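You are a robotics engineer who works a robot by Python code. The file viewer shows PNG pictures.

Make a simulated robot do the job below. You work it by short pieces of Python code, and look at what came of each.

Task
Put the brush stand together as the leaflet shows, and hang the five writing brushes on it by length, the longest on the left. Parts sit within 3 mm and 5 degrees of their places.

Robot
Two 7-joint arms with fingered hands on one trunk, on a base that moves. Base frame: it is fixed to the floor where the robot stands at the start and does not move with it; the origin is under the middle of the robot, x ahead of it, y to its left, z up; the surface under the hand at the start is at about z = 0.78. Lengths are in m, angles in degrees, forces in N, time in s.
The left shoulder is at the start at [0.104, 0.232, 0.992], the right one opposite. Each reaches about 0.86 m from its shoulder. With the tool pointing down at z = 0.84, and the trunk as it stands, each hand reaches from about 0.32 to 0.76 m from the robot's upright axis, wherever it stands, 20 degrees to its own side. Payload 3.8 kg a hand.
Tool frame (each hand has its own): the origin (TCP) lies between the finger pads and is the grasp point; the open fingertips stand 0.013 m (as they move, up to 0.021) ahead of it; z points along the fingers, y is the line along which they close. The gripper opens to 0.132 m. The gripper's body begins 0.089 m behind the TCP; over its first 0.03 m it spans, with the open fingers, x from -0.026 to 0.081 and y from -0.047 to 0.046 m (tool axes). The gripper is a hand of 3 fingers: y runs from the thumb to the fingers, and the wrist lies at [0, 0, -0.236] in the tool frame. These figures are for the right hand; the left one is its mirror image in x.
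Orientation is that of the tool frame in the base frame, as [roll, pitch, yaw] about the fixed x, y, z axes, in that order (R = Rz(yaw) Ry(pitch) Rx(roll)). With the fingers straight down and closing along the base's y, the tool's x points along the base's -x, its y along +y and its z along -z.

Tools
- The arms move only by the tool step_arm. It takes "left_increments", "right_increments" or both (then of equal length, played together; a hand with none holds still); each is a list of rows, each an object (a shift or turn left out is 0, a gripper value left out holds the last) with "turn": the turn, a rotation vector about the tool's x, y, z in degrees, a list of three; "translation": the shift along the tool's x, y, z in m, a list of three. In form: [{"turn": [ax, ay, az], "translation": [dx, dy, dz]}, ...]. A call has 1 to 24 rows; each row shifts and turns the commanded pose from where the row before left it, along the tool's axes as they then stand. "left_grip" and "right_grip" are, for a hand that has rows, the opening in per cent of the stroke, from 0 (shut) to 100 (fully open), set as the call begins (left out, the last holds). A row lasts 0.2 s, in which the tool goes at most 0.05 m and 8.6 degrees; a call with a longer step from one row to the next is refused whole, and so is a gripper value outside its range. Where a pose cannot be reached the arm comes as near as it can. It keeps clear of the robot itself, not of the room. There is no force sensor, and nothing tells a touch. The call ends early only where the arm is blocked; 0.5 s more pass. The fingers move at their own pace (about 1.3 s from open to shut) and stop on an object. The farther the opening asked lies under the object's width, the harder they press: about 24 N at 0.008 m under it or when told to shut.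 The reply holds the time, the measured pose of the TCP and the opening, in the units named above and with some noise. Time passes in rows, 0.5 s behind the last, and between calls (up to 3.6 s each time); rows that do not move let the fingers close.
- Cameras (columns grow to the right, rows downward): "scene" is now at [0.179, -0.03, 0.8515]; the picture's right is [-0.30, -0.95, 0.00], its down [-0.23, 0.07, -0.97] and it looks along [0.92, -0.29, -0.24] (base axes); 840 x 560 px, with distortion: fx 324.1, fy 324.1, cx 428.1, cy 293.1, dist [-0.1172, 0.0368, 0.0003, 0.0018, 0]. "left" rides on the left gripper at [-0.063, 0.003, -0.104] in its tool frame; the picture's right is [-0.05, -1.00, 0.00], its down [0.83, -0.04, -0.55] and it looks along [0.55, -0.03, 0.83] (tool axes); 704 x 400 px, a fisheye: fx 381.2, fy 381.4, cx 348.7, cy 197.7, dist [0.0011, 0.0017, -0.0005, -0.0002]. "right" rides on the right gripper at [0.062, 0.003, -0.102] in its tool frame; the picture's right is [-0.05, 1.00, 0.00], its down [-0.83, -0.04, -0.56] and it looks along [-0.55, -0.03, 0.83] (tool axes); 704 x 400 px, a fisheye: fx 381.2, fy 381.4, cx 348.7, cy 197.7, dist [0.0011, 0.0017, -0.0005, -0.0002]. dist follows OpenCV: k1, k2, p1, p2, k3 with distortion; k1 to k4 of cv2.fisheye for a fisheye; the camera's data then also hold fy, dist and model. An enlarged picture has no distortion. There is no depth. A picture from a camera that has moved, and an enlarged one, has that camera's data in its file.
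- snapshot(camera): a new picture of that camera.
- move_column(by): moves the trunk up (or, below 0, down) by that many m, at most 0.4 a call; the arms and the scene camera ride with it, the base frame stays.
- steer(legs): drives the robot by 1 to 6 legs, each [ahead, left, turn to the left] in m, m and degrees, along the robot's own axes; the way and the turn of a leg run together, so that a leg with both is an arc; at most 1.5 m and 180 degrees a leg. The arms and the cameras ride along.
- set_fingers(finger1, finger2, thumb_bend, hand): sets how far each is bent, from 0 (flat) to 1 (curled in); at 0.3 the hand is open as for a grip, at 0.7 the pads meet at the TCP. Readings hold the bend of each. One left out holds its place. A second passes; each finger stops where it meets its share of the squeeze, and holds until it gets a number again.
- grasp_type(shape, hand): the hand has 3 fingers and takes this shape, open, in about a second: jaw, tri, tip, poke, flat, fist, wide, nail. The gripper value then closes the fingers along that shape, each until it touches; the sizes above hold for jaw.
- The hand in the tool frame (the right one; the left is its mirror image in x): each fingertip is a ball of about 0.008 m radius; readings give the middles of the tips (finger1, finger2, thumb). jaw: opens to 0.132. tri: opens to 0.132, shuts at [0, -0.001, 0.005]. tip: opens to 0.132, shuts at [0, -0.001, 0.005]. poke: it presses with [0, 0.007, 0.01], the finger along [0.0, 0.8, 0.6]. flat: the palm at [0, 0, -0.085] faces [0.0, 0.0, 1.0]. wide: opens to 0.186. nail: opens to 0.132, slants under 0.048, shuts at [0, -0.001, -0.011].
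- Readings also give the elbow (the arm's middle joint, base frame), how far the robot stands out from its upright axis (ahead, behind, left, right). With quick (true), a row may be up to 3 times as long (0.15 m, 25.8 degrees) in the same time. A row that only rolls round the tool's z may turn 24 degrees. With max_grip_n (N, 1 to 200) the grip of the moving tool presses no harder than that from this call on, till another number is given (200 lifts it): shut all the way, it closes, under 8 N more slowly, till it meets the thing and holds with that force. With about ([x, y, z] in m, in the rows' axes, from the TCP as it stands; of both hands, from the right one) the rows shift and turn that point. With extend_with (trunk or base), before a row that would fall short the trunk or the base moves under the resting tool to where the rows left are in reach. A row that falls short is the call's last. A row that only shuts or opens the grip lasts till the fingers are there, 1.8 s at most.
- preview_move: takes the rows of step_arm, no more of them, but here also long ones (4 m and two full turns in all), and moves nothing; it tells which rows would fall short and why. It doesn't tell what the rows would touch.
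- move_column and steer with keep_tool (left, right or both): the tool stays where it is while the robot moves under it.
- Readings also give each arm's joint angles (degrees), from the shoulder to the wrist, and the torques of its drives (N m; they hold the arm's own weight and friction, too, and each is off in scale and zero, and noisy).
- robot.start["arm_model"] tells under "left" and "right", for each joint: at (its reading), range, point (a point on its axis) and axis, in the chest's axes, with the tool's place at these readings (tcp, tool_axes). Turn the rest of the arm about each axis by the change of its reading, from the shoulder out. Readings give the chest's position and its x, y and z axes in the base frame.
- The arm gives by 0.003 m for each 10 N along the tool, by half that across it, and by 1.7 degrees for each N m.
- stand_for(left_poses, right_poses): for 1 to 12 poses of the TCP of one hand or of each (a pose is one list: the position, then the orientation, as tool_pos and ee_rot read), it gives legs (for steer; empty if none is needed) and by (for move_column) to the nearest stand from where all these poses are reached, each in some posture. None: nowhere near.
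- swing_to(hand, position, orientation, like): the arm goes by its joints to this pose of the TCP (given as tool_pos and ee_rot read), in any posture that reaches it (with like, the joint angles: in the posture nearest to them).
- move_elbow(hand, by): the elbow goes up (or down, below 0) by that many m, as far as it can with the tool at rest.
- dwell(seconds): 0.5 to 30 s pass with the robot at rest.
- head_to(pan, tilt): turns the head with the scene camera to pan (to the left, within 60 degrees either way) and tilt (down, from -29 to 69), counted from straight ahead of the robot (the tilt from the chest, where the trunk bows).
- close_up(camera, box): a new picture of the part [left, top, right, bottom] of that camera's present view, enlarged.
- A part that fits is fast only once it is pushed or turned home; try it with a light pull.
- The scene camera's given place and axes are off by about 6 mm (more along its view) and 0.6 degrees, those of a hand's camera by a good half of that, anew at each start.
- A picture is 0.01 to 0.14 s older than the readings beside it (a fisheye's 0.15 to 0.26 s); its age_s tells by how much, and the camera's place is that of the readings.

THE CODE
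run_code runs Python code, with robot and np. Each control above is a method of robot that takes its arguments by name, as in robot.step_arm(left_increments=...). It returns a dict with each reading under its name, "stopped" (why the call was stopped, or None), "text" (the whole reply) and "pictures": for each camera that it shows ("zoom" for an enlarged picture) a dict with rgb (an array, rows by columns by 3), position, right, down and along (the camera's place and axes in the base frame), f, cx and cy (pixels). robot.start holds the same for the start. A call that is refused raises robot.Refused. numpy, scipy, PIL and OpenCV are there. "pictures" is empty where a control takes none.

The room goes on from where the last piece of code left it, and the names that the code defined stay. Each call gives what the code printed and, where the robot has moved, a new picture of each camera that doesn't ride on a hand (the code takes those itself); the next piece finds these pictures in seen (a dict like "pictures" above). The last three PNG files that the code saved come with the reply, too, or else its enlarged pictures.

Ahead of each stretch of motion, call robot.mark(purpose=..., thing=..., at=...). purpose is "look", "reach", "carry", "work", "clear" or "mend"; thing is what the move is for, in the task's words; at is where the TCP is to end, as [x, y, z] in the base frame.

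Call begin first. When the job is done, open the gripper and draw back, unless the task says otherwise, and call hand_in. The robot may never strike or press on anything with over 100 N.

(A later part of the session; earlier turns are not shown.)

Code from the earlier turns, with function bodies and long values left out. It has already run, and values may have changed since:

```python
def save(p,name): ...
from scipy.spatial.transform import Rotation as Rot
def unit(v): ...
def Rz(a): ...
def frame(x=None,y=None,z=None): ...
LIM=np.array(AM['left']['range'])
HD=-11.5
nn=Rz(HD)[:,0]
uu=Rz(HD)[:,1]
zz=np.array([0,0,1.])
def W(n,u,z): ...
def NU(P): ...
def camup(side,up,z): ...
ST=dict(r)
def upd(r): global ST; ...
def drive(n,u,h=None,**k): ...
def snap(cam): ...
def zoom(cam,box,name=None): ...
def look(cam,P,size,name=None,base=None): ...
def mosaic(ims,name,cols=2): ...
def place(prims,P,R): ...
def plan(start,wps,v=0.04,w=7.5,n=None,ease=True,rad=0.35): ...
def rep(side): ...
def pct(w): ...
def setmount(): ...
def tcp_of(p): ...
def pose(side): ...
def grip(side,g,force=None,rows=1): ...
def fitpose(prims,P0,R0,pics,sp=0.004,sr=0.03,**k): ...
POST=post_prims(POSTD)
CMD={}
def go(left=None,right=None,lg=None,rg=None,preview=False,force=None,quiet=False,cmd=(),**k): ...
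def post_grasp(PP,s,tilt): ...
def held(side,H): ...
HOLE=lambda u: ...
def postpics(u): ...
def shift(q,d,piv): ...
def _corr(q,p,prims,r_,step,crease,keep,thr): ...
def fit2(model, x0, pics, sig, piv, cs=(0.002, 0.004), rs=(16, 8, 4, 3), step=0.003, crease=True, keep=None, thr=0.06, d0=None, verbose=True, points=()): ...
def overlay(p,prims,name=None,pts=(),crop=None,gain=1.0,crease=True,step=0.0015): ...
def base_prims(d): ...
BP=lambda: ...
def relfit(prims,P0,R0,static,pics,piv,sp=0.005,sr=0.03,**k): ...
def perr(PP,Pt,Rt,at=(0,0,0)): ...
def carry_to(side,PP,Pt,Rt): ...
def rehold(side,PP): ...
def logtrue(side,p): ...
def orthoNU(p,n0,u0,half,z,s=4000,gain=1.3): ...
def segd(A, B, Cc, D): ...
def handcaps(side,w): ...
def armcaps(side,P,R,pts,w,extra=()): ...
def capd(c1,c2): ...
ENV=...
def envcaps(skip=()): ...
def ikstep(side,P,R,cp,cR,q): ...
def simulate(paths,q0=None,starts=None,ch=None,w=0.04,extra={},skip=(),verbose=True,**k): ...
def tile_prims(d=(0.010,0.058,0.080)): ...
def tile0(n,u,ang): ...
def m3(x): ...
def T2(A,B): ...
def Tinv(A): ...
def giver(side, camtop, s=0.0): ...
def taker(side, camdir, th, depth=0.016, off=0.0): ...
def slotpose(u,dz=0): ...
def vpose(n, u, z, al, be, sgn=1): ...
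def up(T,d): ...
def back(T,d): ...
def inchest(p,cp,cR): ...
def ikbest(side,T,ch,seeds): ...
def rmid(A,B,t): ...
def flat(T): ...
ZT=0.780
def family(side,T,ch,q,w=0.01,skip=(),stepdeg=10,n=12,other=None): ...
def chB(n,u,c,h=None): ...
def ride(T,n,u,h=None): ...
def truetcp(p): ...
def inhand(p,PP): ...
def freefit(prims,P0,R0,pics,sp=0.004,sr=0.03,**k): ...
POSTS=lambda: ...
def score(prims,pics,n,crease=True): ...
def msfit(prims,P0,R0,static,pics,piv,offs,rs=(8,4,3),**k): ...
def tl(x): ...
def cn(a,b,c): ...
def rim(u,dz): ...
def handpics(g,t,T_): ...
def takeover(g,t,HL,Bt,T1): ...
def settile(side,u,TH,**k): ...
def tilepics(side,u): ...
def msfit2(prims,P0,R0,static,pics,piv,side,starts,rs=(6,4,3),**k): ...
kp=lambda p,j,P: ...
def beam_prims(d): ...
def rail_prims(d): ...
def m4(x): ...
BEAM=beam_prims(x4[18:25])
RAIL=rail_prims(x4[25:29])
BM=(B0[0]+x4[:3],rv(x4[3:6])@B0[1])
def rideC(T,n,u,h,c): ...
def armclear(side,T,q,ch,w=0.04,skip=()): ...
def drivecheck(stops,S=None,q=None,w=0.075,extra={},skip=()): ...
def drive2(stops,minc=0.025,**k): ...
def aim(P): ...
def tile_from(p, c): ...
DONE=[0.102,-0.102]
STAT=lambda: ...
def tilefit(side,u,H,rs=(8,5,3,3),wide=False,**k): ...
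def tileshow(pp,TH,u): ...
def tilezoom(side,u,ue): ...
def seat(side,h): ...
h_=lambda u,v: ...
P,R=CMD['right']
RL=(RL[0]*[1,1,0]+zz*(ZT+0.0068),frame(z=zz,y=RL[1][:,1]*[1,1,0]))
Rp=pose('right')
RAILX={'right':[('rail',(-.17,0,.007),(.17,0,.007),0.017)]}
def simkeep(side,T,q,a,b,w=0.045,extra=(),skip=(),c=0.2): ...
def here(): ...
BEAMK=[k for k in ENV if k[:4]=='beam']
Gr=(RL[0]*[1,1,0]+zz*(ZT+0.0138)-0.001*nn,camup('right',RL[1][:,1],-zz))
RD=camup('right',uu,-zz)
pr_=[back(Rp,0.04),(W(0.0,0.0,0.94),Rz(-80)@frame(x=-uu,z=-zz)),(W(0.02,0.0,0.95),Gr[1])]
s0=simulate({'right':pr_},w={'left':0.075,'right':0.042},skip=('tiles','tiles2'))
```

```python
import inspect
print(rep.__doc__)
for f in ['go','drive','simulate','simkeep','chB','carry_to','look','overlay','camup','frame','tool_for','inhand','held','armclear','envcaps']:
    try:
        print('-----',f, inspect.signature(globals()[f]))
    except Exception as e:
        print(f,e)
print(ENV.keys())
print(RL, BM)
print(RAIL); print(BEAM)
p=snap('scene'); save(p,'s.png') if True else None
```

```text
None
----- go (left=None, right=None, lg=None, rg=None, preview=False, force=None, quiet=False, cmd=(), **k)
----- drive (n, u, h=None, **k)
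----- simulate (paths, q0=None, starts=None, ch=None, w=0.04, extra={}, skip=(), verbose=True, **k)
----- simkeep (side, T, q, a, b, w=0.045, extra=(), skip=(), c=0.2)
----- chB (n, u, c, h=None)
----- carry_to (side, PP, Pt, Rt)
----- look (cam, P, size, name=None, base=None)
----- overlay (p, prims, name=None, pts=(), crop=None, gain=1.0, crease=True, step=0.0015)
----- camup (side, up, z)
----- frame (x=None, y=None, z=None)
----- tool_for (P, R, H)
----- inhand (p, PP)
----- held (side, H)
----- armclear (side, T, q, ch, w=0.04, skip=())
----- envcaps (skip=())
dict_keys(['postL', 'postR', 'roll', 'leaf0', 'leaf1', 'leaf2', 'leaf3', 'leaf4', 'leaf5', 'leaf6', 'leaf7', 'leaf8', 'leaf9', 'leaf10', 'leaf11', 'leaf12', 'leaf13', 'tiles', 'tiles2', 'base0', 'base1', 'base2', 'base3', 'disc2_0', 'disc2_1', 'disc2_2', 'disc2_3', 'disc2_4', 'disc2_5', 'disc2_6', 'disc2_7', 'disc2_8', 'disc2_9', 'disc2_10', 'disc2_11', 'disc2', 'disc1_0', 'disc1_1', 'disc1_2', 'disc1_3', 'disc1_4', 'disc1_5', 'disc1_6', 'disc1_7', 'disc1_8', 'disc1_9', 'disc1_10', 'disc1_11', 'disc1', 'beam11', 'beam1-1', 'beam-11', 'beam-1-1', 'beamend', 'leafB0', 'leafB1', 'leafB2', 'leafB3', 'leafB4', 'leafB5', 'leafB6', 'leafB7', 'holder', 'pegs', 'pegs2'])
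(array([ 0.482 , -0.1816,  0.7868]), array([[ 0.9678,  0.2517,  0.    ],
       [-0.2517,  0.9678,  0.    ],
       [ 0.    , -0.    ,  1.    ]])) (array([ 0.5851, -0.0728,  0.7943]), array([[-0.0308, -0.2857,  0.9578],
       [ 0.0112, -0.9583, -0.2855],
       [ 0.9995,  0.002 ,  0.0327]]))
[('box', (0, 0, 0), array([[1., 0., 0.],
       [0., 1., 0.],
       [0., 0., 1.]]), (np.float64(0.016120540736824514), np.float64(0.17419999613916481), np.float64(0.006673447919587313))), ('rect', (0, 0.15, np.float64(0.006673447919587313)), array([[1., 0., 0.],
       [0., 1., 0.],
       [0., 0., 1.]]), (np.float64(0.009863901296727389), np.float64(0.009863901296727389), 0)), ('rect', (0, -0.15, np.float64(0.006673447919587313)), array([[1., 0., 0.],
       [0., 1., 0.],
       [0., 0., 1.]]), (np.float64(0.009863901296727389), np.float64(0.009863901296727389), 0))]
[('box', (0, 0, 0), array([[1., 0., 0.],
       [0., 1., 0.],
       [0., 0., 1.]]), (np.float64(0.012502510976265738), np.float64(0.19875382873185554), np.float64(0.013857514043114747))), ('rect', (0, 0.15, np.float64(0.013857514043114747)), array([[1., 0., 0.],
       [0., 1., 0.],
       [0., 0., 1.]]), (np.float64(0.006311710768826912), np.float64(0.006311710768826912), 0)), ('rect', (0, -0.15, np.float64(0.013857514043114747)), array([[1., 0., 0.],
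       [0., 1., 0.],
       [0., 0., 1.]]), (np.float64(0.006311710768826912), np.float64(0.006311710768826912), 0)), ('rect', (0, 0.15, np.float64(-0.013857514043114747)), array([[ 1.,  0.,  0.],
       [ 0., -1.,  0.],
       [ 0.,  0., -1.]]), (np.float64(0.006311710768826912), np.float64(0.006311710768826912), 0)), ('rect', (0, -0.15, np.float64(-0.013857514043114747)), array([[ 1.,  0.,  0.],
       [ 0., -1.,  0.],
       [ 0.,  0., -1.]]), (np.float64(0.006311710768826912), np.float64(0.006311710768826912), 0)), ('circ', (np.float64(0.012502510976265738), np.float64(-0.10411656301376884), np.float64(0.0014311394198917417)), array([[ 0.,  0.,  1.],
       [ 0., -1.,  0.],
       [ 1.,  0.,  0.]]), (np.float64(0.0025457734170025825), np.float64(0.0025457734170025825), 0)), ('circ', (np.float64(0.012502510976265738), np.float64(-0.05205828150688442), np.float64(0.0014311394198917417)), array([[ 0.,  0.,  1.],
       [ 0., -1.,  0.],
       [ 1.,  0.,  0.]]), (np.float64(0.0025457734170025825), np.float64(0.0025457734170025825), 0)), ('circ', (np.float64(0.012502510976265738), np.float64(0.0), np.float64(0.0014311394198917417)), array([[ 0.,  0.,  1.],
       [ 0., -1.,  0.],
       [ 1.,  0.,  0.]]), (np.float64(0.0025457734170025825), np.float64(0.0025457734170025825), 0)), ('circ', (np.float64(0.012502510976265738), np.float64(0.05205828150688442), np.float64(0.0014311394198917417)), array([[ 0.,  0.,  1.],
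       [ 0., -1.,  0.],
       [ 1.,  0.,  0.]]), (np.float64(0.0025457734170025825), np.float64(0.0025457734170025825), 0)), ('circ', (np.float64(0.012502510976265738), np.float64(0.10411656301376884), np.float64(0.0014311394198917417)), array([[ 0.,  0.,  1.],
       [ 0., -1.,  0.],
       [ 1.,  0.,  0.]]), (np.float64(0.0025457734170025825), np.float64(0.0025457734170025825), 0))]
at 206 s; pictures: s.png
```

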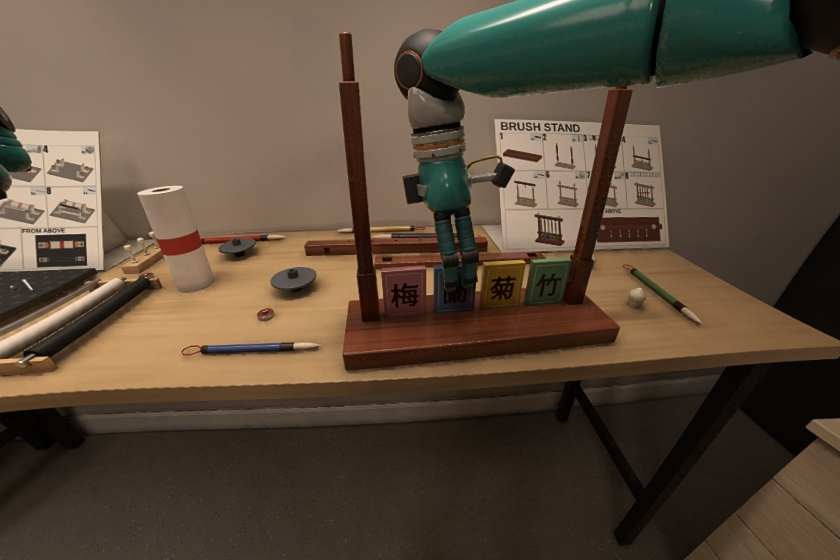

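```python
z1=zoom('scene',[490,112,670,252],'lf.png')
```

```text
at 206 s; pictures: lf.png
```

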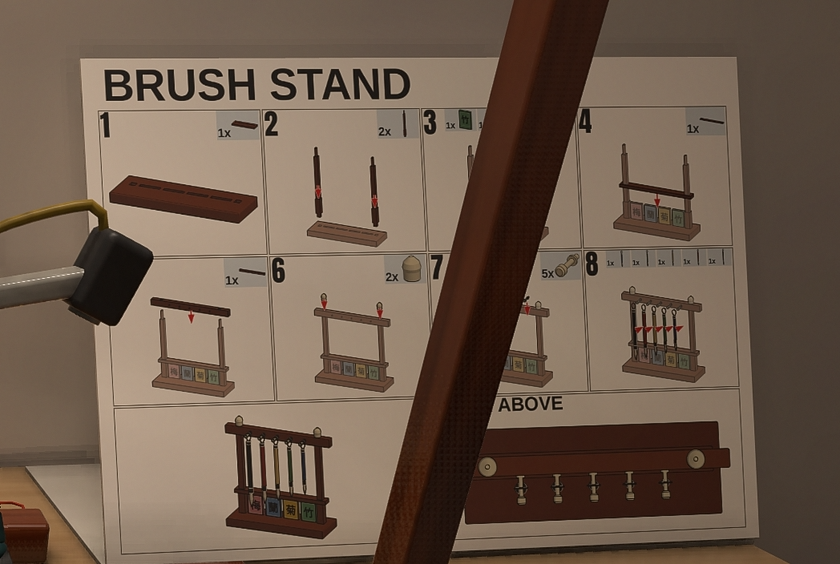

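```python
print(ST.keys())
print(NU(RL[0]),NU(BM[0]))
print(Gr, RAILX, BEAMK)
print(LIM)
save(np.zeros((4,4,3),np.uint8) if False else snap('right'),'r.png')
```

```text
dict_keys(['stopped', 'text', 'clock', 'left_tool_pos', 'left_ee_rot', 'left_gripper_width', 'left_shape', 'left_bend', 'left_fingertips', 'left_joint angles', 'left_joint torques', 'left_elbow', 'right_tool_pos', 'right_ee_rot', 'right_gripper_width', 'right_shape', 'right_bend', 'right_fingertips', 'right_joint angles', 'right_joint torques', 'right_elbow', "right joints allow a turn about the tool's z of", 'trunk travel left (down, up)', 'robot x, y, heading', 'stands out', 'chest position', 'chest axes', 'head pan, tilt'])
[ 0.2107 -0.0278  0.7868] [0.2911 0.0987 0.7943]
(array([ 0.481 , -0.1814,  0.7938]), array([[ 0.2517,  0.9678, -0.    ],
       [ 0.9678, -0.2517, -0.    ],
       [ 0.    ,  0.    , -1.    ]])) {'right': [('rail', (-0.17, 0, 0.007), (0.17, 0, 0.007), 0.017)]} ['beam11', 'beam1-1', 'beam-11', 'beam-1-1', 'beamend']
[[ -66.  170.]
 [ -23.  147.]
 [-147.  147.]
 [   2.  144.]
 [-164.  164.]
 [-115.  115.]
 [-172.  172.]]
at 206 s; pictures: r.png
```

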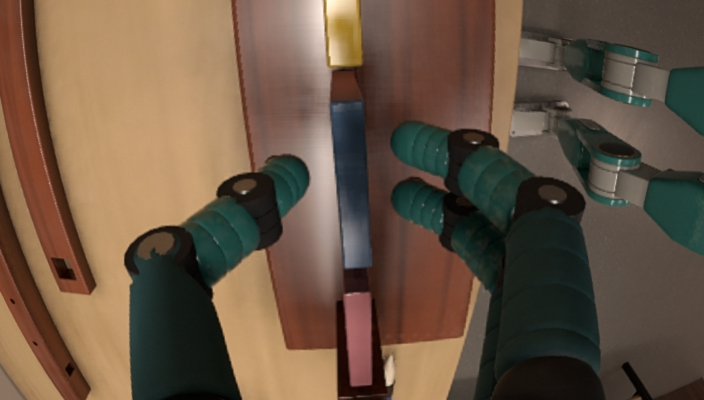

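```python
Pp,Rp_=pose('right'); Rp=(Pp,Rp_)
print(NU(Pp), here())
for name,Rg,via in [('cam+u',Gr[1],True),('cam-u',Rz(180)@Gr[1],False)]:
    print('=====',name)
    pr=[back(Rp,0.04)]+([(W(0,0,0.94),Rz(-80)@frame(x=-uu,z=-zz))] if via else [])+[(W(0.02,0,0.95),Rg)]
    s=simulate({'right':pr},w={'left':0.075,'right':0.042},skip=('tiles','tiles2'))
    for stn in [(-0.355,0.44,HD+8)]:
        q=simkeep('right',pr[-1],s['q']['right'],here(),stn)
        ch=chB(stn[0],stn[1],0.2,stn[2])
        L=ride(pose('left'),*stn)
        G=(Gr[0],Rg)
        s2=simulate({'right':[up(G,0.1),up(G,0.05),G]},q0={'right':q,'left':ST['left_joint angles']},starts={'right':pr[-1],'left':L},ch=ch,w=0.042,skip=BEAMK)
        Rd=Rz(HD)@Rz(-np.degrees(np.arctan2(RL[1][1,0],RL[1][0,0])))@Rg
        path=[up(G,0.06),(W(0.14,-0.01,1.165),Rd),(W(0,0,1.165),Rd)]
        s3=simulate({'right':path},q0=s2['q'],starts=s2['starts'],ch=ch,w=0.032,skip=BEAMK,extra=RAILX)
        s4=simulate({'right':[(W(0,0,0.894),Rd)]},q0=s3['q'],starts=s3['starts'],ch=ch,w=0.032,skip=('tiles','tiles2'))
print(NU(L[0]))
```

```text
[0.0005 0.034  0.8676] (np.float64(-0.571036859787405), np.float64(0.13991239836389754), -11.4)
===== cam+u
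n 27 ikerr 0.0002 env (np.float64(0.018), 'right', 'fore1', 'postL', 0) self (np.float64(0.23), 'plate', 'fore1', 0) margin {'right': (20, 6)} {'right': ([89.0, 35.0, -64.0, 59.0, 83.0, -94.0, 44.0], [-0.23, -0.17, 1.17])}
keep 0.0 (np.float64(0.042), 'fore2', 'postR', np.float64(0.27)) [ 52. 115. -61. 117. 105. -67.  29.] [-0.24 -0.09  1.3 ]
n 9 ikerr 0.0 env (np.float64(0.039), 'right', 'fore2', 'postR', 4) self (np.float64(0.353), 'upper', 'upper', 3) margin {'right': (32, 4)} {'right': ([58.0, 69.0, -62.0, 56.0, 91.0, -72.0, 9.0], [-0.08, -0.02, 1.12])}
n 14 ikerr 0.0 env (np.float64(0.002), 'right', 'rail', 'postL', 13) self (np.float64(0.351), 'upper', 'upper', 11) margin {'right': (3, 6)} {'right': ([82.0, 119.0, -52.0, 107.0, 117.0, -105.0, 24.0], [-0.27, -0.09, 1.31])}
n 9 ikerr 0.0 env (np.float64(0.051), 'right', 'cam', 'postL', 8) self (np.float64(0.351), 'upper', 'upper', 0) margin {'right': (15, 6)} {'right': ([62.0, 114.0, -80.0, 120.0, 97.0, -58.0, 28.0], [-0.24, -0.1, 1.28])}
===== cam-u
n 4 ikerr 0.0 env (np.float64(0.019), 'right', 'fore1', 'postL', 0) self (np.float64(0.23), 'plate', 'fore1', 0) margin {'right': (21, 6)} {'right': ([89.0, 36.0, -65.0, 59.0, 84.0, -93.0, -136.0], [-0.23, -0.17, 1.17])}
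keep 0.0 (np.float64(0.043), 'fore2', 'postR', np.float64(0.33)) [  53.  115.  -61.  117.  105.  -67. -151.] [-0.24 -0.09  1.3 ]
n 9 ikerr 0.0 env (np.float64(0.04), 'right', 'fore2', 'postR', 4) self (np.float64(0.353), 'upper', 'upper', 5) margin {'right': (1, 7)} {'right': ([58.0, 69.0, -62.0, 56.0, 91.0, -72.0, -171.0], [-0.07, -0.02, 1.12])}
n 14 ikerr 0.0 env (np.float64(0.002), 'right', 'rail', 'postL', 13) self (np.float64(0.351), 'upper', 'upper', 11) margin {'right': (2, 7)} {'right': ([81.0, 119.0, -52.0, 107.0, 117.0, -105.0, -156.0], [-0.27, -0.09, 1.31])}
n 9 ikerr 0.0 env (np.float64(0.051), 'right', 'cam', 'postR', 8) self (np.float64(0.351), 'upper', 'upper', 0) margin {'right': (15, 7)} {'right': ([62.0, 114.0, -80.0, 120.0, 97.0, -58.0, -152.0], [-0.24, -0.1, 1.28])}
[-0.0058  0.6736  1.0487]
at 206 s; pictures: none, as the robot has not moved
```

```python
pr=[back(Rp,0.04),(W(0,0,0.94),Rz(-80)@frame(x=-uu,z=-zz)),(W(0.02,0,0.95),Gr[1])]
robot.mark(purpose='clear',thing='blue tile',at=pr[-1][0].tolist())
e=go(right=pr,rg=pct(0.042),force=200,w=12 if False else 8.0)
print(e)
save(snap('right'),'r.png')
```

```text
right tcp nuz [0.0205 0.0009 0.9499] z [ 0.001 -0.001 -1.   ] x [ 0.06   0.998 -0.001] w 0.0419 q [86.8, 34.0, -58.8, 57.8, 78.5, -96.0, 42.7] elb [-0.226 -0.169  1.164]
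   err mm [ 0.5  0.9 -0.1] deg [-0.04 -0.07  0.13] tq [17.16, 6.21, 5.7, 1.3, -0.09, 0.05, -0.06] t 211.9
0.0010432302942721297
at 212 s; pictures: scene, r.png
```

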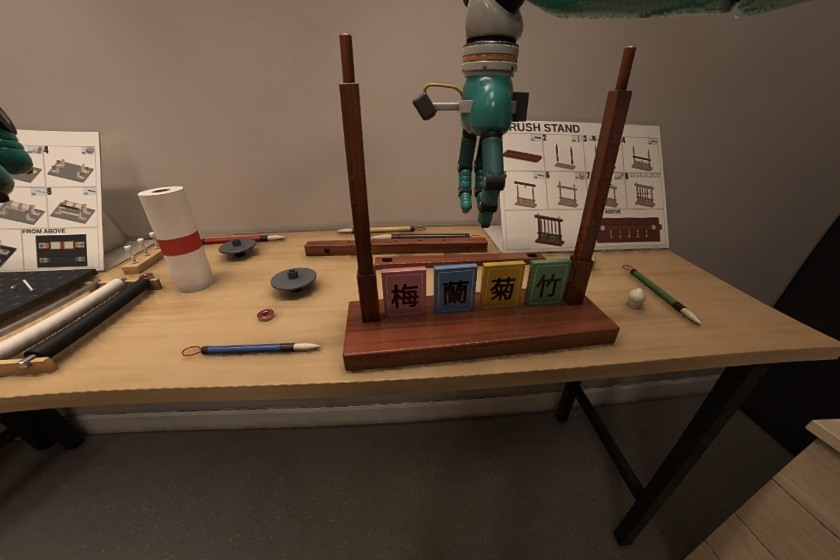

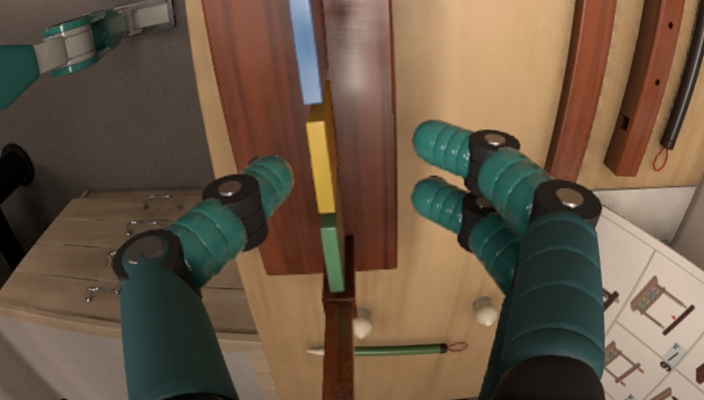

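```python
S40=snap('scene')
Z40=[look('scene',W(0,s*0.15,1.09),0.13,base=S40) for s in (1,-1)]
print(POST)
ims=[overlay(z,POSTS(),gain=1.6) for z in Z40]
mosaic(ims,'m.png',2) if True else None
stn=(-0.355,0.44,HD+8)
q=simkeep('right',pose('right'),ST['right_joint angles'],here(),stn)
print(ST['stands out'])
```

```text
[('box', (0, 0, np.float64(-0.009374525392599097)), array([[1., 0., 0.],
       [0., 1., 0.],
       [0., 0., 1.]]), (np.float64(0.007580862432073124), np.float64(0.007580862432073124), np.float64(0.009374525392599097))), ('box', (0, 0, np.float64(0.035912982734814365)), array([[1., 0., 0.],
       [0., 1., 0.],
       [0., 0., 1.]]), (np.float64(0.011762124509358327), np.float64(0.011762124509358327), np.float64(0.035912982734814365))), ('box', (0, 0, np.float64(0.17674245924652576)), array([[1., 0., 0.],
       [0., 1., 0.],
       [0., 0., 1.]]), (np.float64(0.009227002212548123), np.float64(0.009227002212548123), np.float64(0.10491649377689702))), ('cyl', (0, 0, np.float64(0.3022077263263207)), array([[1., 0., 0.],
       [0., 1., 0.],
       [0., 0., 1.]]), (np.float64(0.005917439056293148), np.float64(0.005917439056293148), np.float64(0.020548773302897932)))]
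(ims, name, cols=2)
keep 0.0 (np.float64(0.04), 'fore2', 'postR', np.float64(0.33)) [ 45. 116. -54. 116. 106. -66.  29.] [-0.24 -0.09  1.3 ]
[0.66, 0.28, 0.518, 0.379]
at 212 s; pictures: m.png
```

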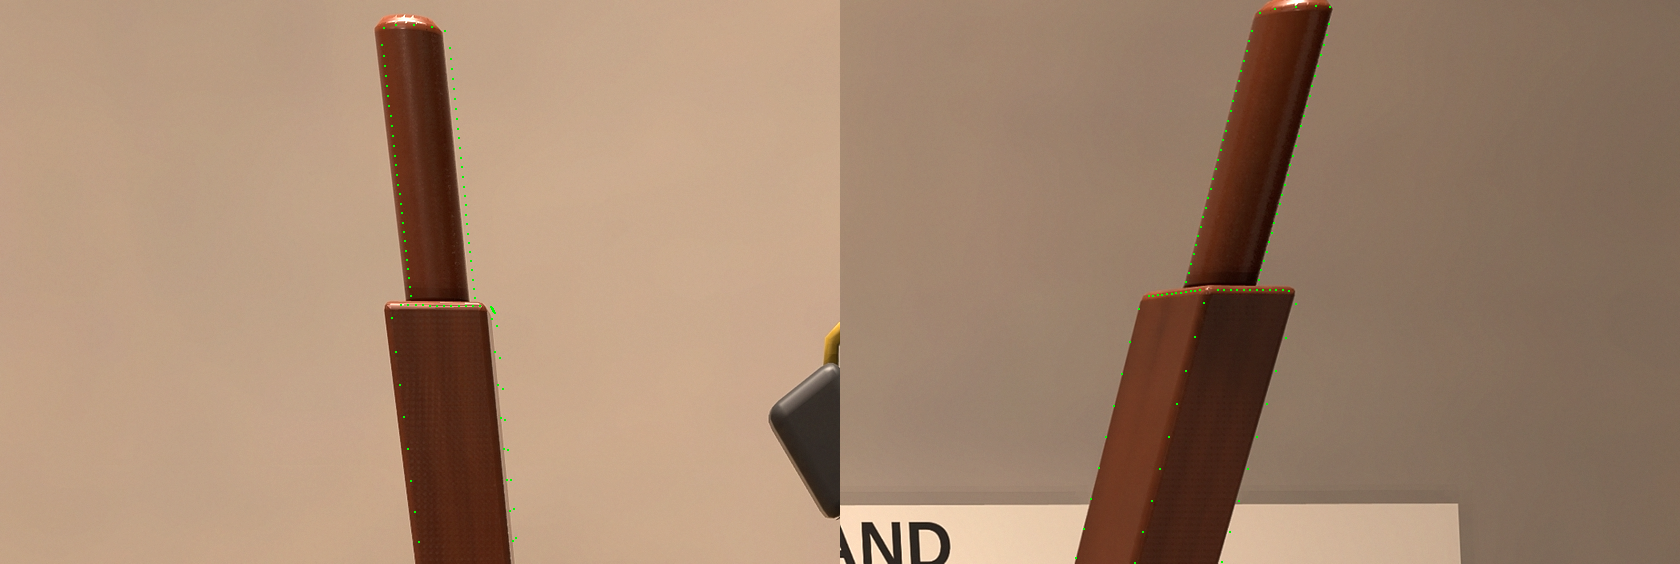

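```python
robot.mark(purpose='reach',thing='rail',at=Gr[0].tolist())
r=drive(*stn,keep_tool='right')
print(r['text'][:300])
rep('right'); rep('left')
upd(robot.head_to(pan=-50.0,tilt=16.0))
save(snap('right'),'r.png')
```

```text
base [-0.3581  0.4426] -2.6
clock: 220.2
left_tool_pos: [0.4035, 0.5493, 1.0481]
left_ee_rot: [180.0, 0.3, -61.2]
left_gripper_width: 0.0756
left_shape: jaw
left_bend: [0.47, 0.47, 0.47]
left_fingertips: [[-0.0118, 0.0459, 0.0053], [0.0118, 0.0462, 0.0051], [-0.0005, -0.0466, 0.0048]]
left_joint angles: [86.0, 65.2, -53.8, 118
right tcp nuz [0.0213 0.0026 0.9502] z [ 0.002  0.003 -1.   ] x [0.057 0.998 0.003] w 0.0419 q [39.0, 115.4, -48.4, 115.4, 106.3, -65.4, 28.0] elb [-0.24  -0.091  1.302]
left tcp nuz [-0.0079  0.6772  1.0492] z [-0.004  0.005 -1.   ] x [ 0.64  -0.769 -0.006] w 0.0756 q [86.0, 65.2, -53.8, 118.5, -78.9, 101.6, 105.0] elb [-0.156  0.925  1.22 ]
at 222 s; pictures: scene, r.png
```

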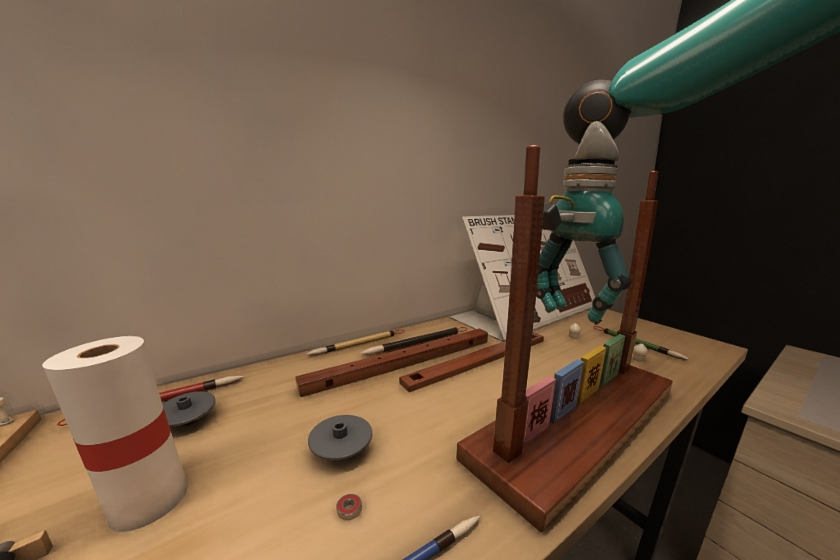

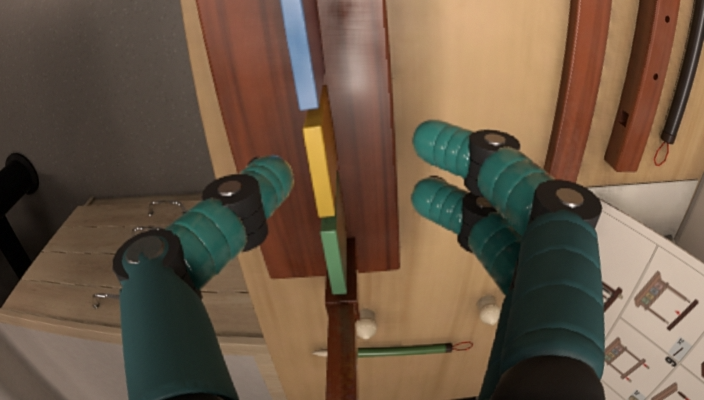

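```python
S41=snap('scene')
Zr=[look('scene',RL[0]+RL[1][:,1]*s*0.14,0.12,base=S41) for s in (1,-1)]
Zb=[look('scene',BM[0]+BM[1][:,1]*s*0.14,0.16,base=S41) for s in (1,-1)]
pr_=place(RAIL,*RL)+place(BEAM,*BM)
mosaic([overlay(z,pr_,gain=1.5) for z in Zr+Zb],'m.png',2)
```

```text
at 222 s; pictures: m.png
```

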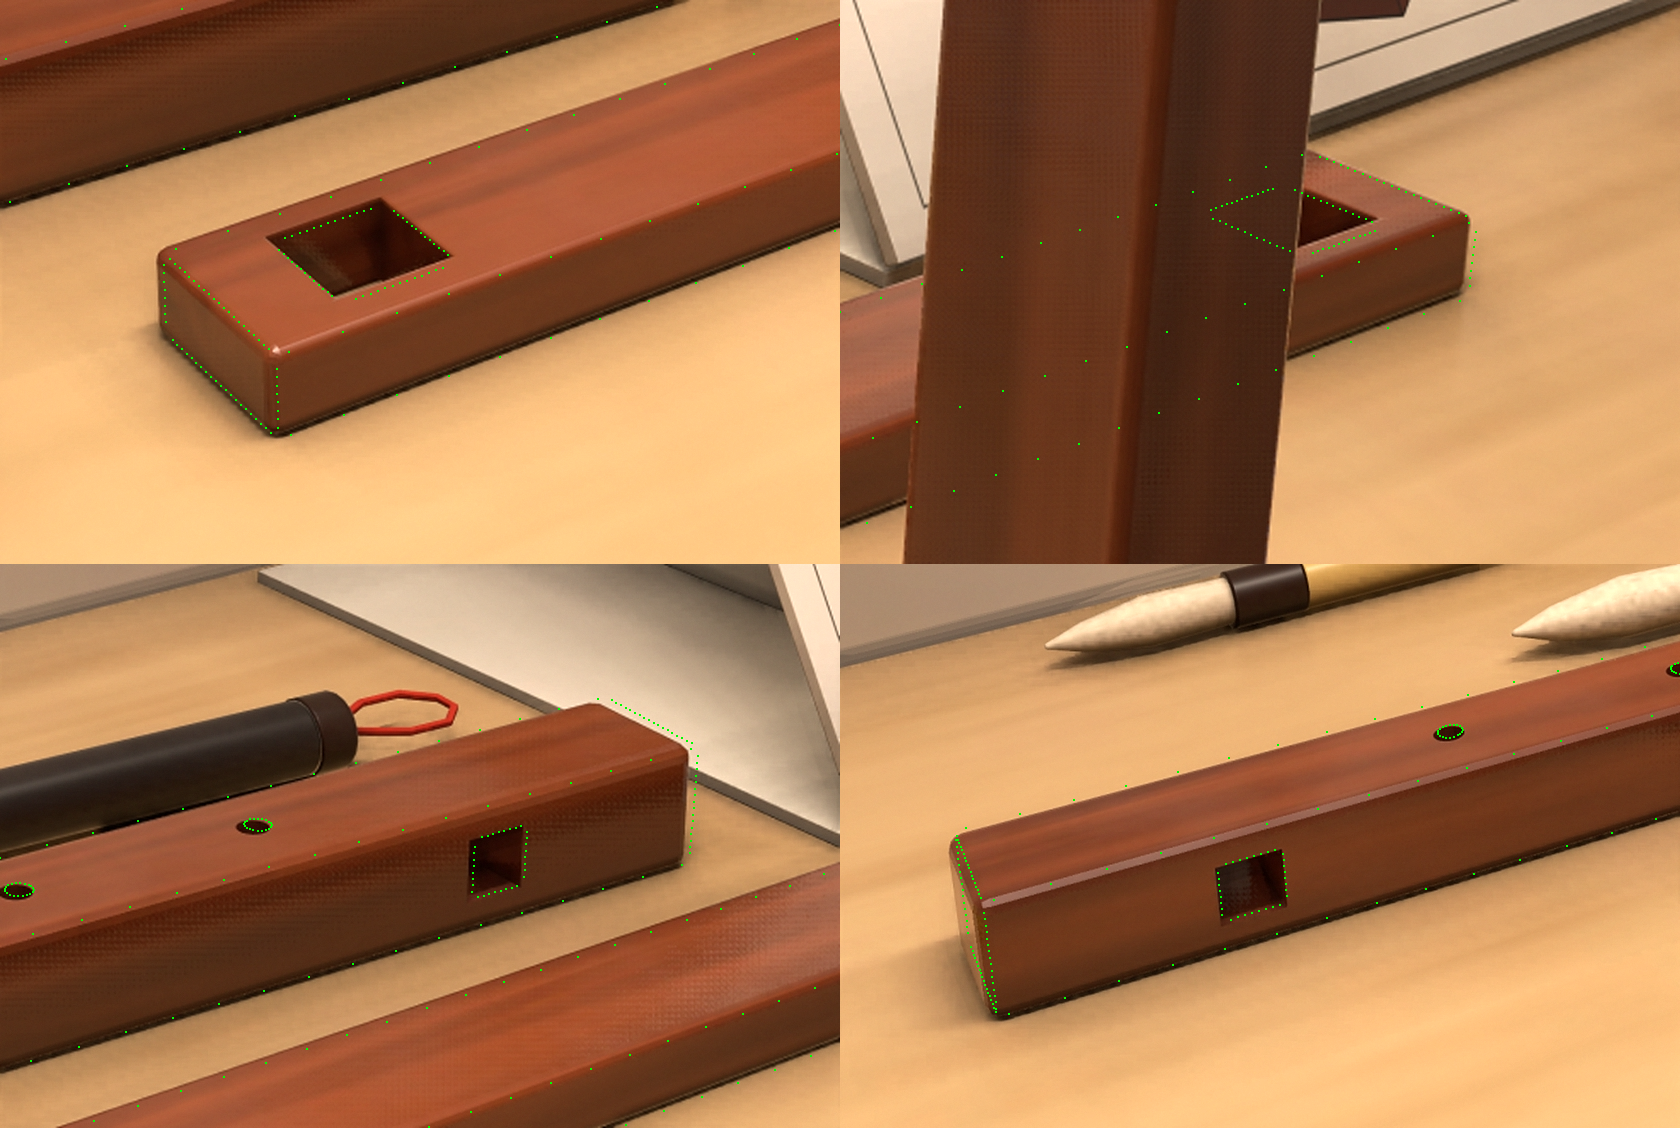

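```python
G=(Gr[0]+nn*0.0012,Gr[1])
path=[(W(0.15,-0.02,0.93),G[1]),up(G,0.07),up(G,0.03)]
s=simulate({'right':path+[G]},w={'left':0.075,'right':0.042},skip=BEAMK)
go(right=path+[G],preview=True)
if s['env'][0]>0.02:
    robot.mark(purpose='reach',thing='rail',at=G[0].tolist())
    go(right=path)
    R42=snap('right')
    Zh=zoom('right',[200,0,500,300])
    pr_=place(RAIL,*RL)+place(BEAM,*BM)
    mosaic([overlay(R42,pr_),overlay(Zh,pr_)],'m.png',2)
```

```text
n 9 ikerr 0.0 env (np.float64(0.035), 'right', 'fore2', 'postR', 4) self (np.float64(0.354), 'upper', 'upper', 8) margin {'right': (31, 6)} {'right': ([53.0, 67.0, -50.0, 54.0, 84.0, -76.0, 8.0], [-0.08, -0.02, 1.1])}
9 rows every row is in reach
right fingertips at the last pose, as now bent (base frame): [[0.514, -0.179, 0.788], [0.508, -0.202, 0.788], [0.454, -0.176, 0.789]]
right tcp nuz [ 0.2122 -0.027   0.8235] z [-0.001  0.001 -1.   ] x [0.057 0.998 0.001] w 0.0422 q [54.0, 68.8, -48.7, 56.3, 83.7, -79.5, 8.3] elb [-0.081 -0.025  1.115]
   err mm [ 1.3  0.8 -0.3] deg [0.07 0.03 0.3 ] tq [11.65, 12.82, 5.36, 0.95, -0.12, 0.06, -0.03] t 223.6
at 224 s; pictures: scene, m.png
```

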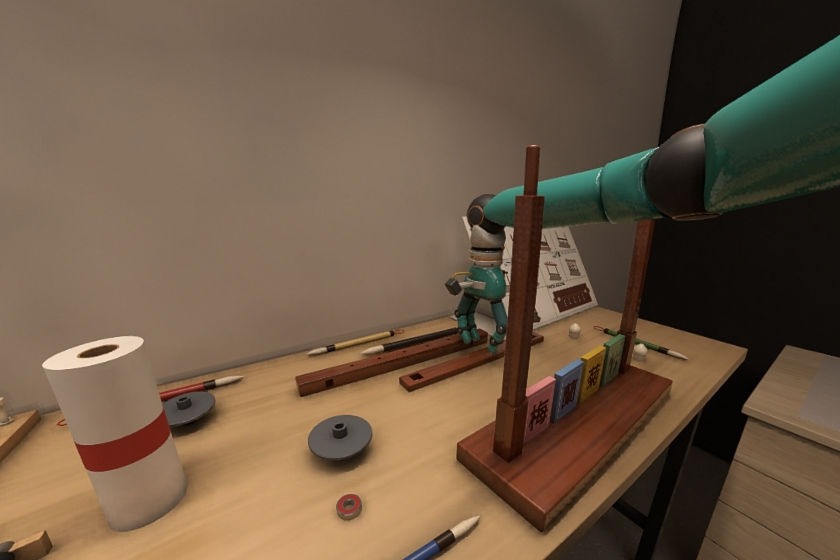

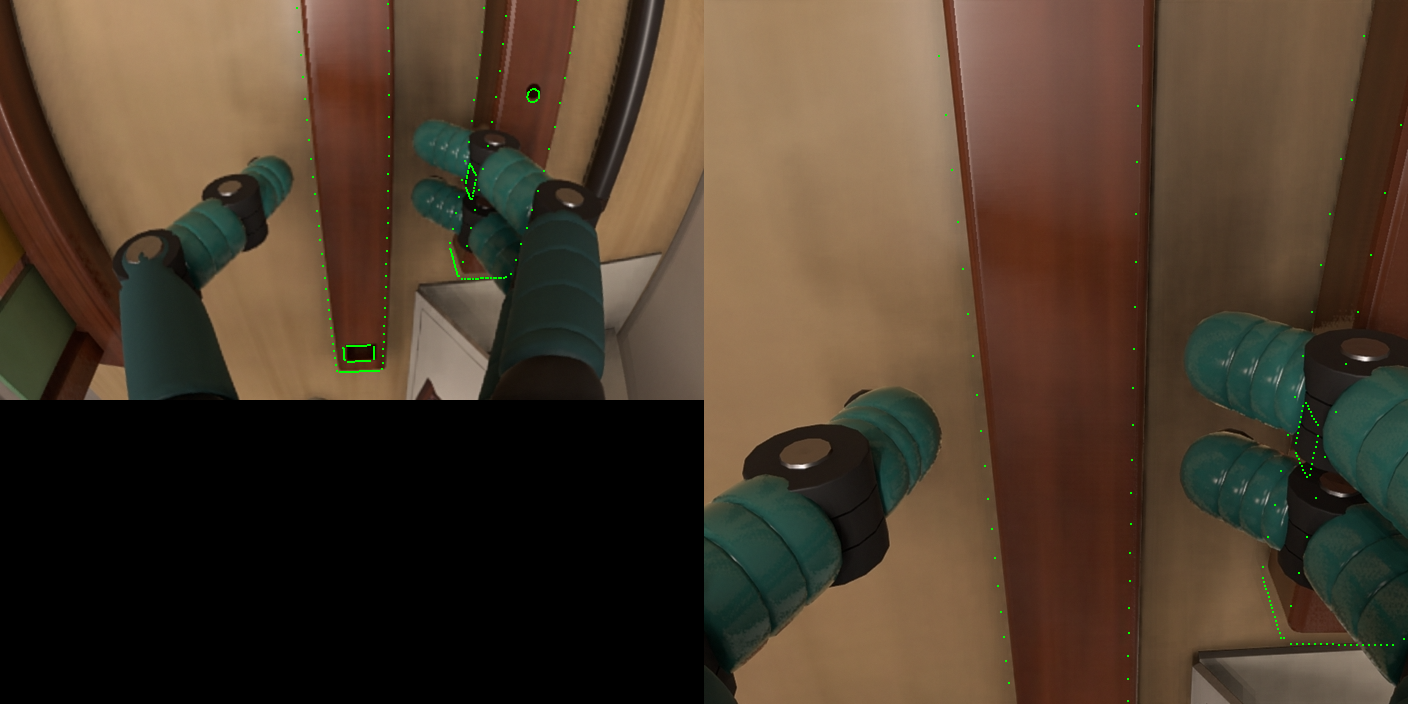

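```python
Zp=zoom('right',[490,50,580,140])
Zp2=look('scene',BM[0]+BM[1][:,1]*(-0.104)+zz*0.0125,0.06)
G=(Gr[0]+nn*0.0015,Gr[1])
e=go(right=[G])
if e<0.003:
    grip('right',pct(0.020),force=25)
    rep('right')
R43=snap('right')
mosaic([overlay(Zp,[],gain=1.6),overlay(Zp2,[],gain=1.6),overlay(R43,place(RAIL,RL[0]+nn*0.0015,RL[1]))],'m.png',2)
```

```text
right tcp nuz [ 0.2104 -0.029   0.7944] z [-0.     0.003 -1.   ] x [0.065 0.998 0.002] w 0.0424 q [53.4, 66.6, -51.5, 53.1, 84.5, -75.9, 7.3] elb [-0.078 -0.02   1.108]
   err mm [-0.8 -1.2  0.6] deg [ 0.14  0.01 -0.2 ] tq [10.97, 10.33, 4.48, 0.4, 0.04, 0.11, -0.07] t 224.6
right width 0.033 [[0.0124, 0.0229, 0.0039], [-0.0122, 0.0229, 0.004], [0.0003, -0.0223, 0.0026]] [0.61, 0.61, 0.61]
right tcp nuz [ 0.2086 -0.0288  0.7927] z [ 0.003  0.004 -1.   ] x [0.066 0.998 0.005] w 0.033 q [53.3, 66.7, -51.5, 53.3, 84.5, -75.7, 7.5] elb [-0.078 -0.02   1.108]
at 225 s; pictures: scene, m.png
```

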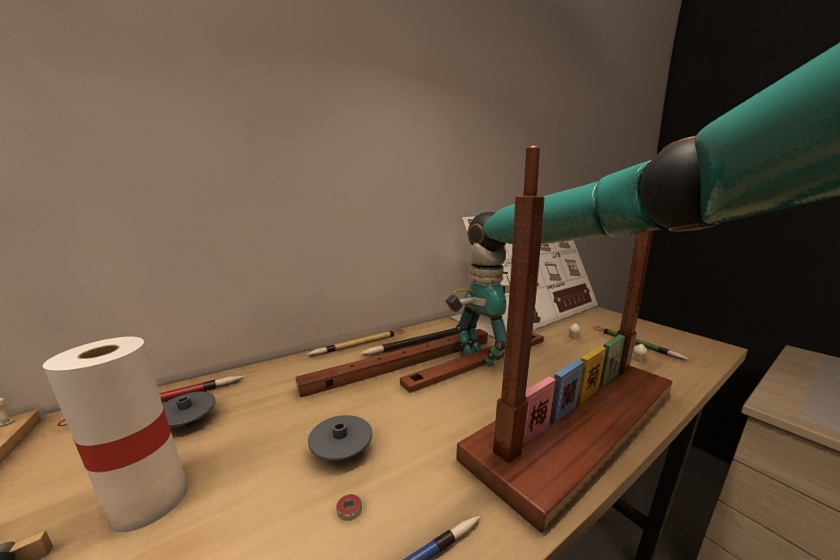

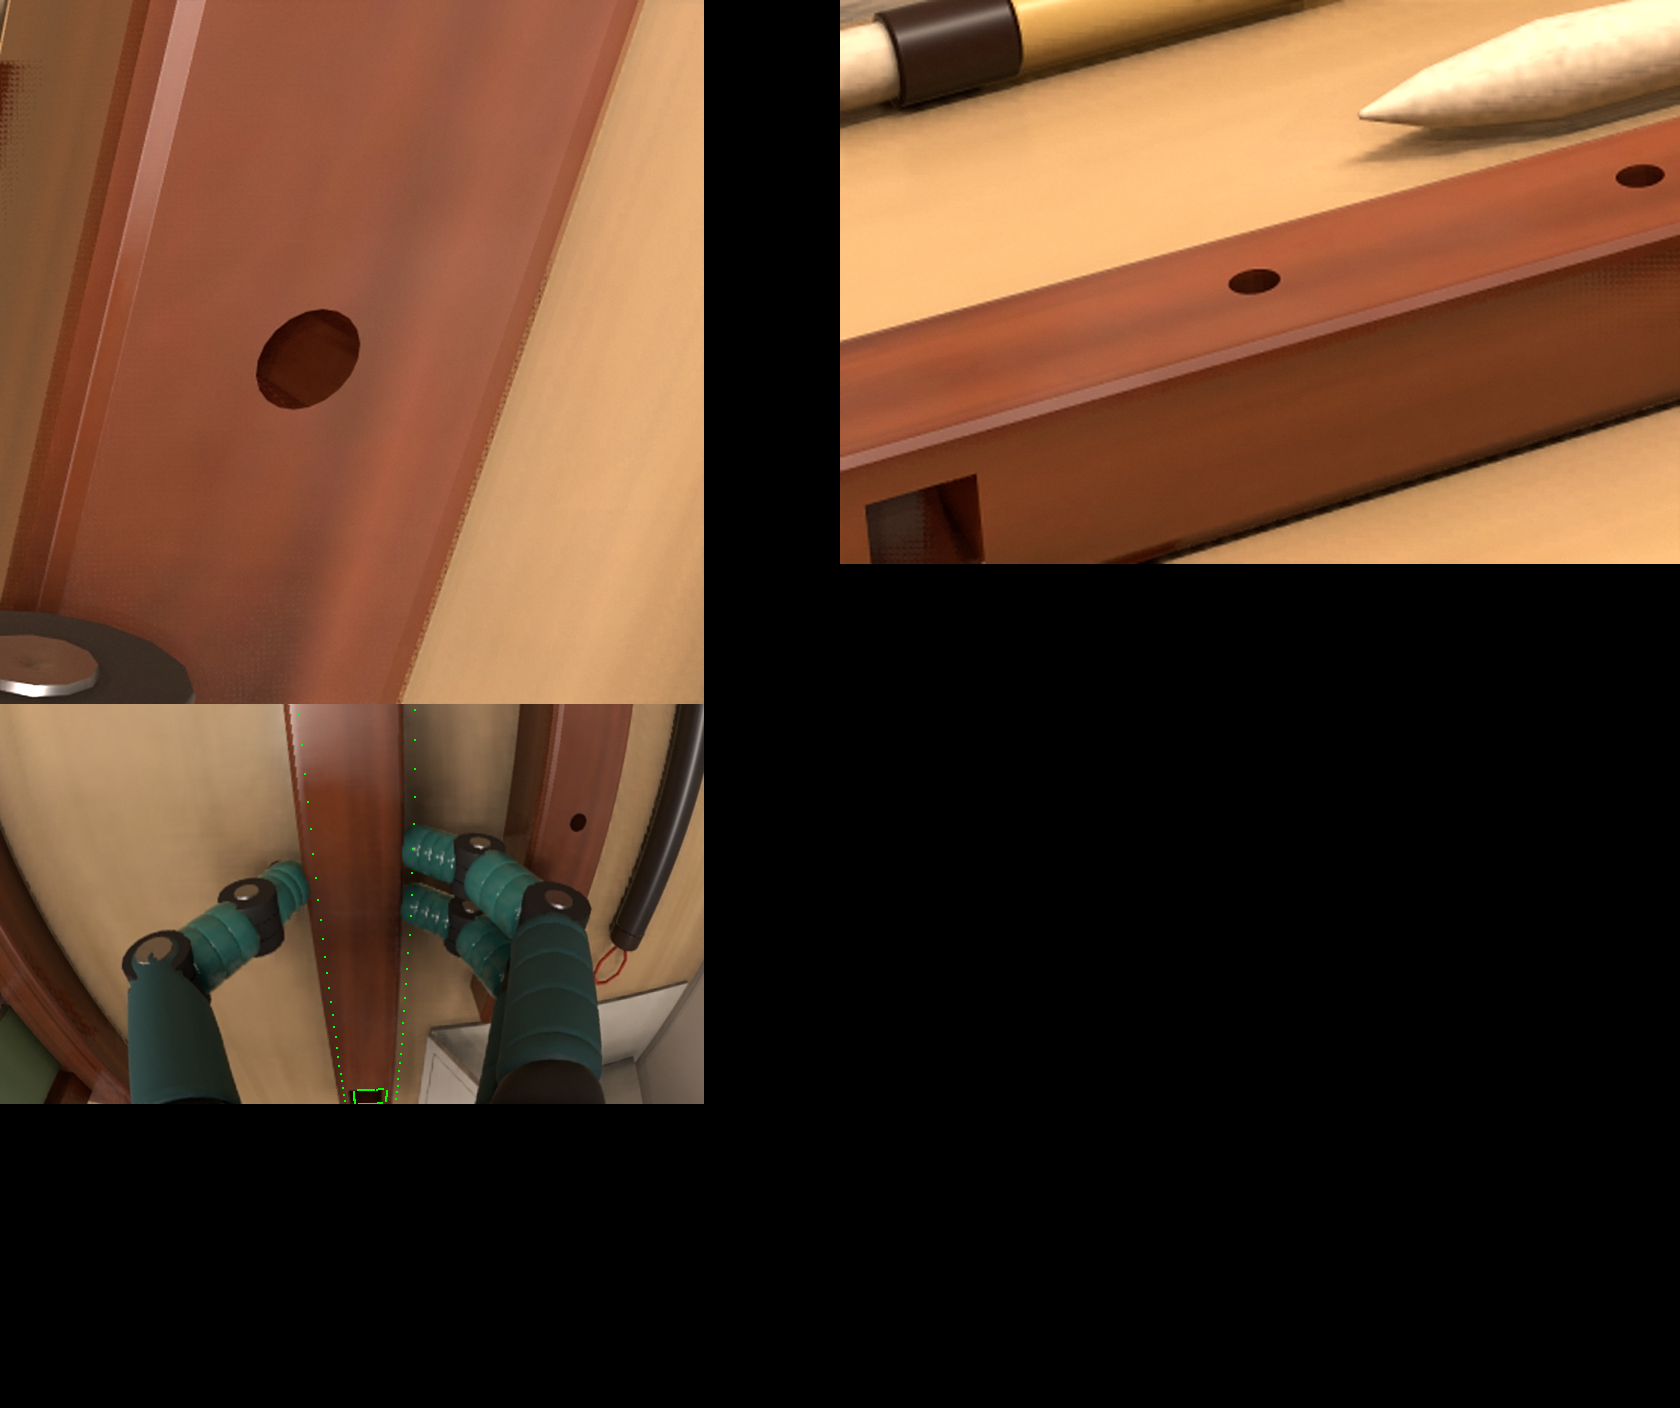

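```python
def campose(side,Pc,target,toolz_hint):
    # tool pose whose camera sits at Pc and looks at target, tool z leaning toward hint
    d=unit(np.array(target)-Pc); h=unit(toolz_hint-d*(toolz_hint@d))   # picture-up direction
    m=1 if side=='right' else -1
    a=unit(np.array([-0.55*m,-0.03,0.83])); dn=unit(np.array([-0.83*m,-0.04,-0.555])); dn=unit(dn-a*(a@dn)); rt=np.cross(dn,a)
    R=np.stack([np.cross(-h,d),-h,d],1)@np.stack([rt,dn,a],1).T
    return Pc-R@np.array([0.0625*m,0.003,-0.103]),R
Pr,Rr=pose('right')
Rd=Rz(HD)@Rz(-np.degrees(np.arctan2(RL[1][1,0],RL[1][0,0])))@Gr[1]
pathR=[up((Pr,Rr),0.06),(W(0.14,-0.01,1.06),Rd),(W(0.09,0,1.165),Rd),(W(0.0,0,1.163),Rd)]
for Pc,hint in [(W(-0.03,0.23,1.33),0.5*nn-0.85*uu),(W(-0.02,0.25,1.32),0.3*nn-0.9*uu),(W(-0.04,0.22,1.33),0.8*nn-0.6*uu),(W(-0.03,0.21,1.34),nn-0.3*uu)]:
    LO=campose('left',Pc,W(0,0.15,1.10),hint); print(NU(LO[0]),(Rz(-HD)@LO[1][:,2]).round(2))
    L0=pose('left')
    pathL=[(W(-0.02,0.45,1.2),rmid(L0[1],LO[1],0.55) if False else (Rot.from_matrix(L0[1])*Rot.from_rotvec(0.55*(Rot.from_matrix(L0[1]).inv()*Rot.from_matrix(LO[1])).as_rotvec())).as_matrix()),LO]
    s=simulate({'right':pathR,'left':pathL},w={'left':0.075,'right':0.032},skip=BEAMK,extra=RAILX)
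```

```text
[-0.0125  0.1871  1.2187] [ 0.38 -0.71 -0.59]
n 25 ikerr 0.01 env (np.float64(0.0), 'right', 'rail', 'postL', 24) self (np.float64(0.044), 'f2tip', 'rail', 24) margin {'right': (4, 6), 'left': (0, 1)} {'right': ([70.0, 121.0, -44.0, 106.0, 119.0, -102.0, 22.0], [-0.28, -0.08, 1.32]), 'left': ([170.0, 19.0, -117.0, 103.0, 89.0, 2.0, 169.0], [-0.25, 0.58, 1.5])}
[-0.0082  0.1964  1.2127] [ 0.24 -0.82 -0.53]
n 23 ikerr 0.0002 env (np.float64(0.0), 'right', 'rail', 'postL', 22) self (np.float64(0.044), 'f2tip', 'rail', 22) margin {'right': (4, 6), 'left': (0, 7)} {'right': ([70.0, 121.0, -44.0, 106.0, 119.0, -102.0, 22.0], [-0.28, -0.08, 1.32]), 'left': ([159.0, 24.0, -114.0, 102.0, 71.0, 8.0, 169.0], [-0.19, 0.62, 1.48])}
[-0.0162  0.1832  1.2177] [ 0.57 -0.53 -0.62]
n 24 ikerr 0.0002 env (np.float64(0.0), 'right', 'rail', 'postL', 23) self (np.float64(0.043), 'f2tip', 'rail', 23) margin {'right': (4, 6), 'left': (11, 6)} {'right': ([70.0, 121.0, -44.0, 106.0, 119.0, -102.0, 22.0], [-0.28, -0.08, 1.32]), 'left': ([132.0, 13.0, -67.0, 98.0, -110.0, 67.0, -8.0], [-0.09, 0.6, 1.37])}
[-0.0108  0.1802  1.2248] [ 0.63 -0.33 -0.7 ]
n 21 ikerr 0.0 env (np.float64(0.0), 'right', 'rail', 'postL', 20) self (np.float64(0.047), 'f2tip', 'rail', 20) margin {'right': (4, 6), 'left': (10, 6)} {'right': ([69.0, 121.0, -43.0, 106.0, 119.0, -102.0, 22.0], [-0.28, -0.08, 1.32]), 'left': ([138.0, 6.0, -66.0, 85.0, -102.0, 79.0, 3.0], [-0.12, 0.56, 1.38])}
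at 225 s; pictures: none, as the robot has not moved
```

```python
def rint(A,B,f): return (Rot.from_matrix(A)*Rot.from_rotvec(f*(Rot.from_matrix(A).inv()*Rot.from_matrix(B)).as_rotvec())).as_matrix()
pathR=[up((Pr,Rr),0.06),(W(0.12,-0.01,1.02),Rd),(W(0.075,0,1.165),Rd),(W(0.0,0,1.160),Rd)]
LO=campose('left',W(-0.03,0.21,1.34),W(0,0.15,1.10),nn-0.3*uu)
pathL=[(W(-0.02,0.45,1.2),rint(L0[1],LO[1],0.55)),LO]
s=simulate({'right':pathR,'left':pathL},w={'left':0.075,'right':0.032},skip=BEAMK,extra=RAILX)
print([NU(p[0]).round(3).tolist() for p in plan(pose('right'),pathR,n=21)][-9:])
go(right=pathR,left=pathL,preview=True)
```

```text
n 21 ikerr 0.0 env (np.float64(-0.003), 'right', 'rail', 'postL', 20) self (np.float64(0.049), 'thb', 'cam', 20) margin {'right': (5, 6), 'left': (10, 6)} {'right': ([64.0, 122.0, -40.0, 107.0, 120.0, -100.0, 21.0], [-0.28, -0.08, 1.33]), 'left': ([138.0, 6.0, -66.0, 85.0, -102.0, 79.0, 3.0], [-0.12, 0.56, 1.38])}
[[0.105, -0.007, 1.067], [0.098, -0.005, 1.09], [0.091, -0.004, 1.112], [0.083, -0.002, 1.134], [0.07, -0.001, 1.154], [0.049, -0.0, 1.163], [0.026, 0.0, 1.162], [0.008, -0.0, 1.161], [0.0, 0.0, 1.16]]
21 rows every row is in reach
left fingertips at the last pose, as now bent (base frame): [[0.338, 0.097, 1.222], [0.322, 0.103, 1.205], [0.284, 0.021, 1.229]]
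right fingertips at the last pose, as now bent (base frame): [[0.309, -0.106, 1.157], [0.305, -0.129, 1.157], [0.263, -0.109, 1.158]]
at 225 s; pictures: scene
```

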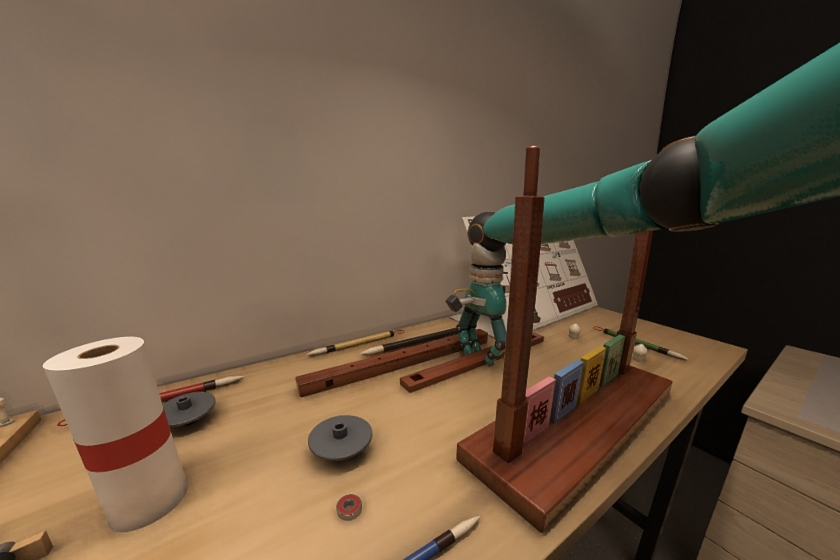

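```python
LO=campose('left',W(-0.035,0.22,1.345),W(0,0.15,1.10),nn-0.3*uu)
pathL=[(W(-0.02,0.45,1.2),rint(L0[1],LO[1],0.55)),LO]
robot.mark(purpose='carry',thing='rail',at=W(0,0,0.893).tolist())
e=go(right=pathR,left=pathL)
L44=snap('left'); R44=snap('right'); S44=snap('scene')
mosaic([overlay(L44,POSTS()),overlay(R44,POSTS())],'m.png',2)
```

```text
left tcp nuz [-0.0136  0.1857  1.2311] z [ 0.643 -0.353 -0.68 ] x [-0.7    0.089 -0.709] w 0.0756 q [138.3, 8.2, -66.3, 87.5, -102.7, 77.8, 5.9] elb [-0.12   0.565  1.384]
   err mm [ 0.3 -0.8 -0.1] deg [-0.09 -0.17  0.25] tq [9.95, 9.84, 5.55, -2.87, -0.76, -0.16, 0.03] t 230.0
right tcp nuz [0.0033 0.0031 1.1611] z [-0.005  0.001 -1.   ] x [0.004 1.    0.001] w 0.032 q [63.6, 120.8, -38.9, 105.8, 119.6, -101.2, 22.3] elb [-0.272 -0.079  1.329]
   err mm [3.3 3.1 1.1] deg [ 0.08  0.29 -0.23] tq [5.01, 8.08, 6.47, -2.68, -0.02, -0.11, -0.09] t 230.0
at 230 s; pictures: scene, m.png
```

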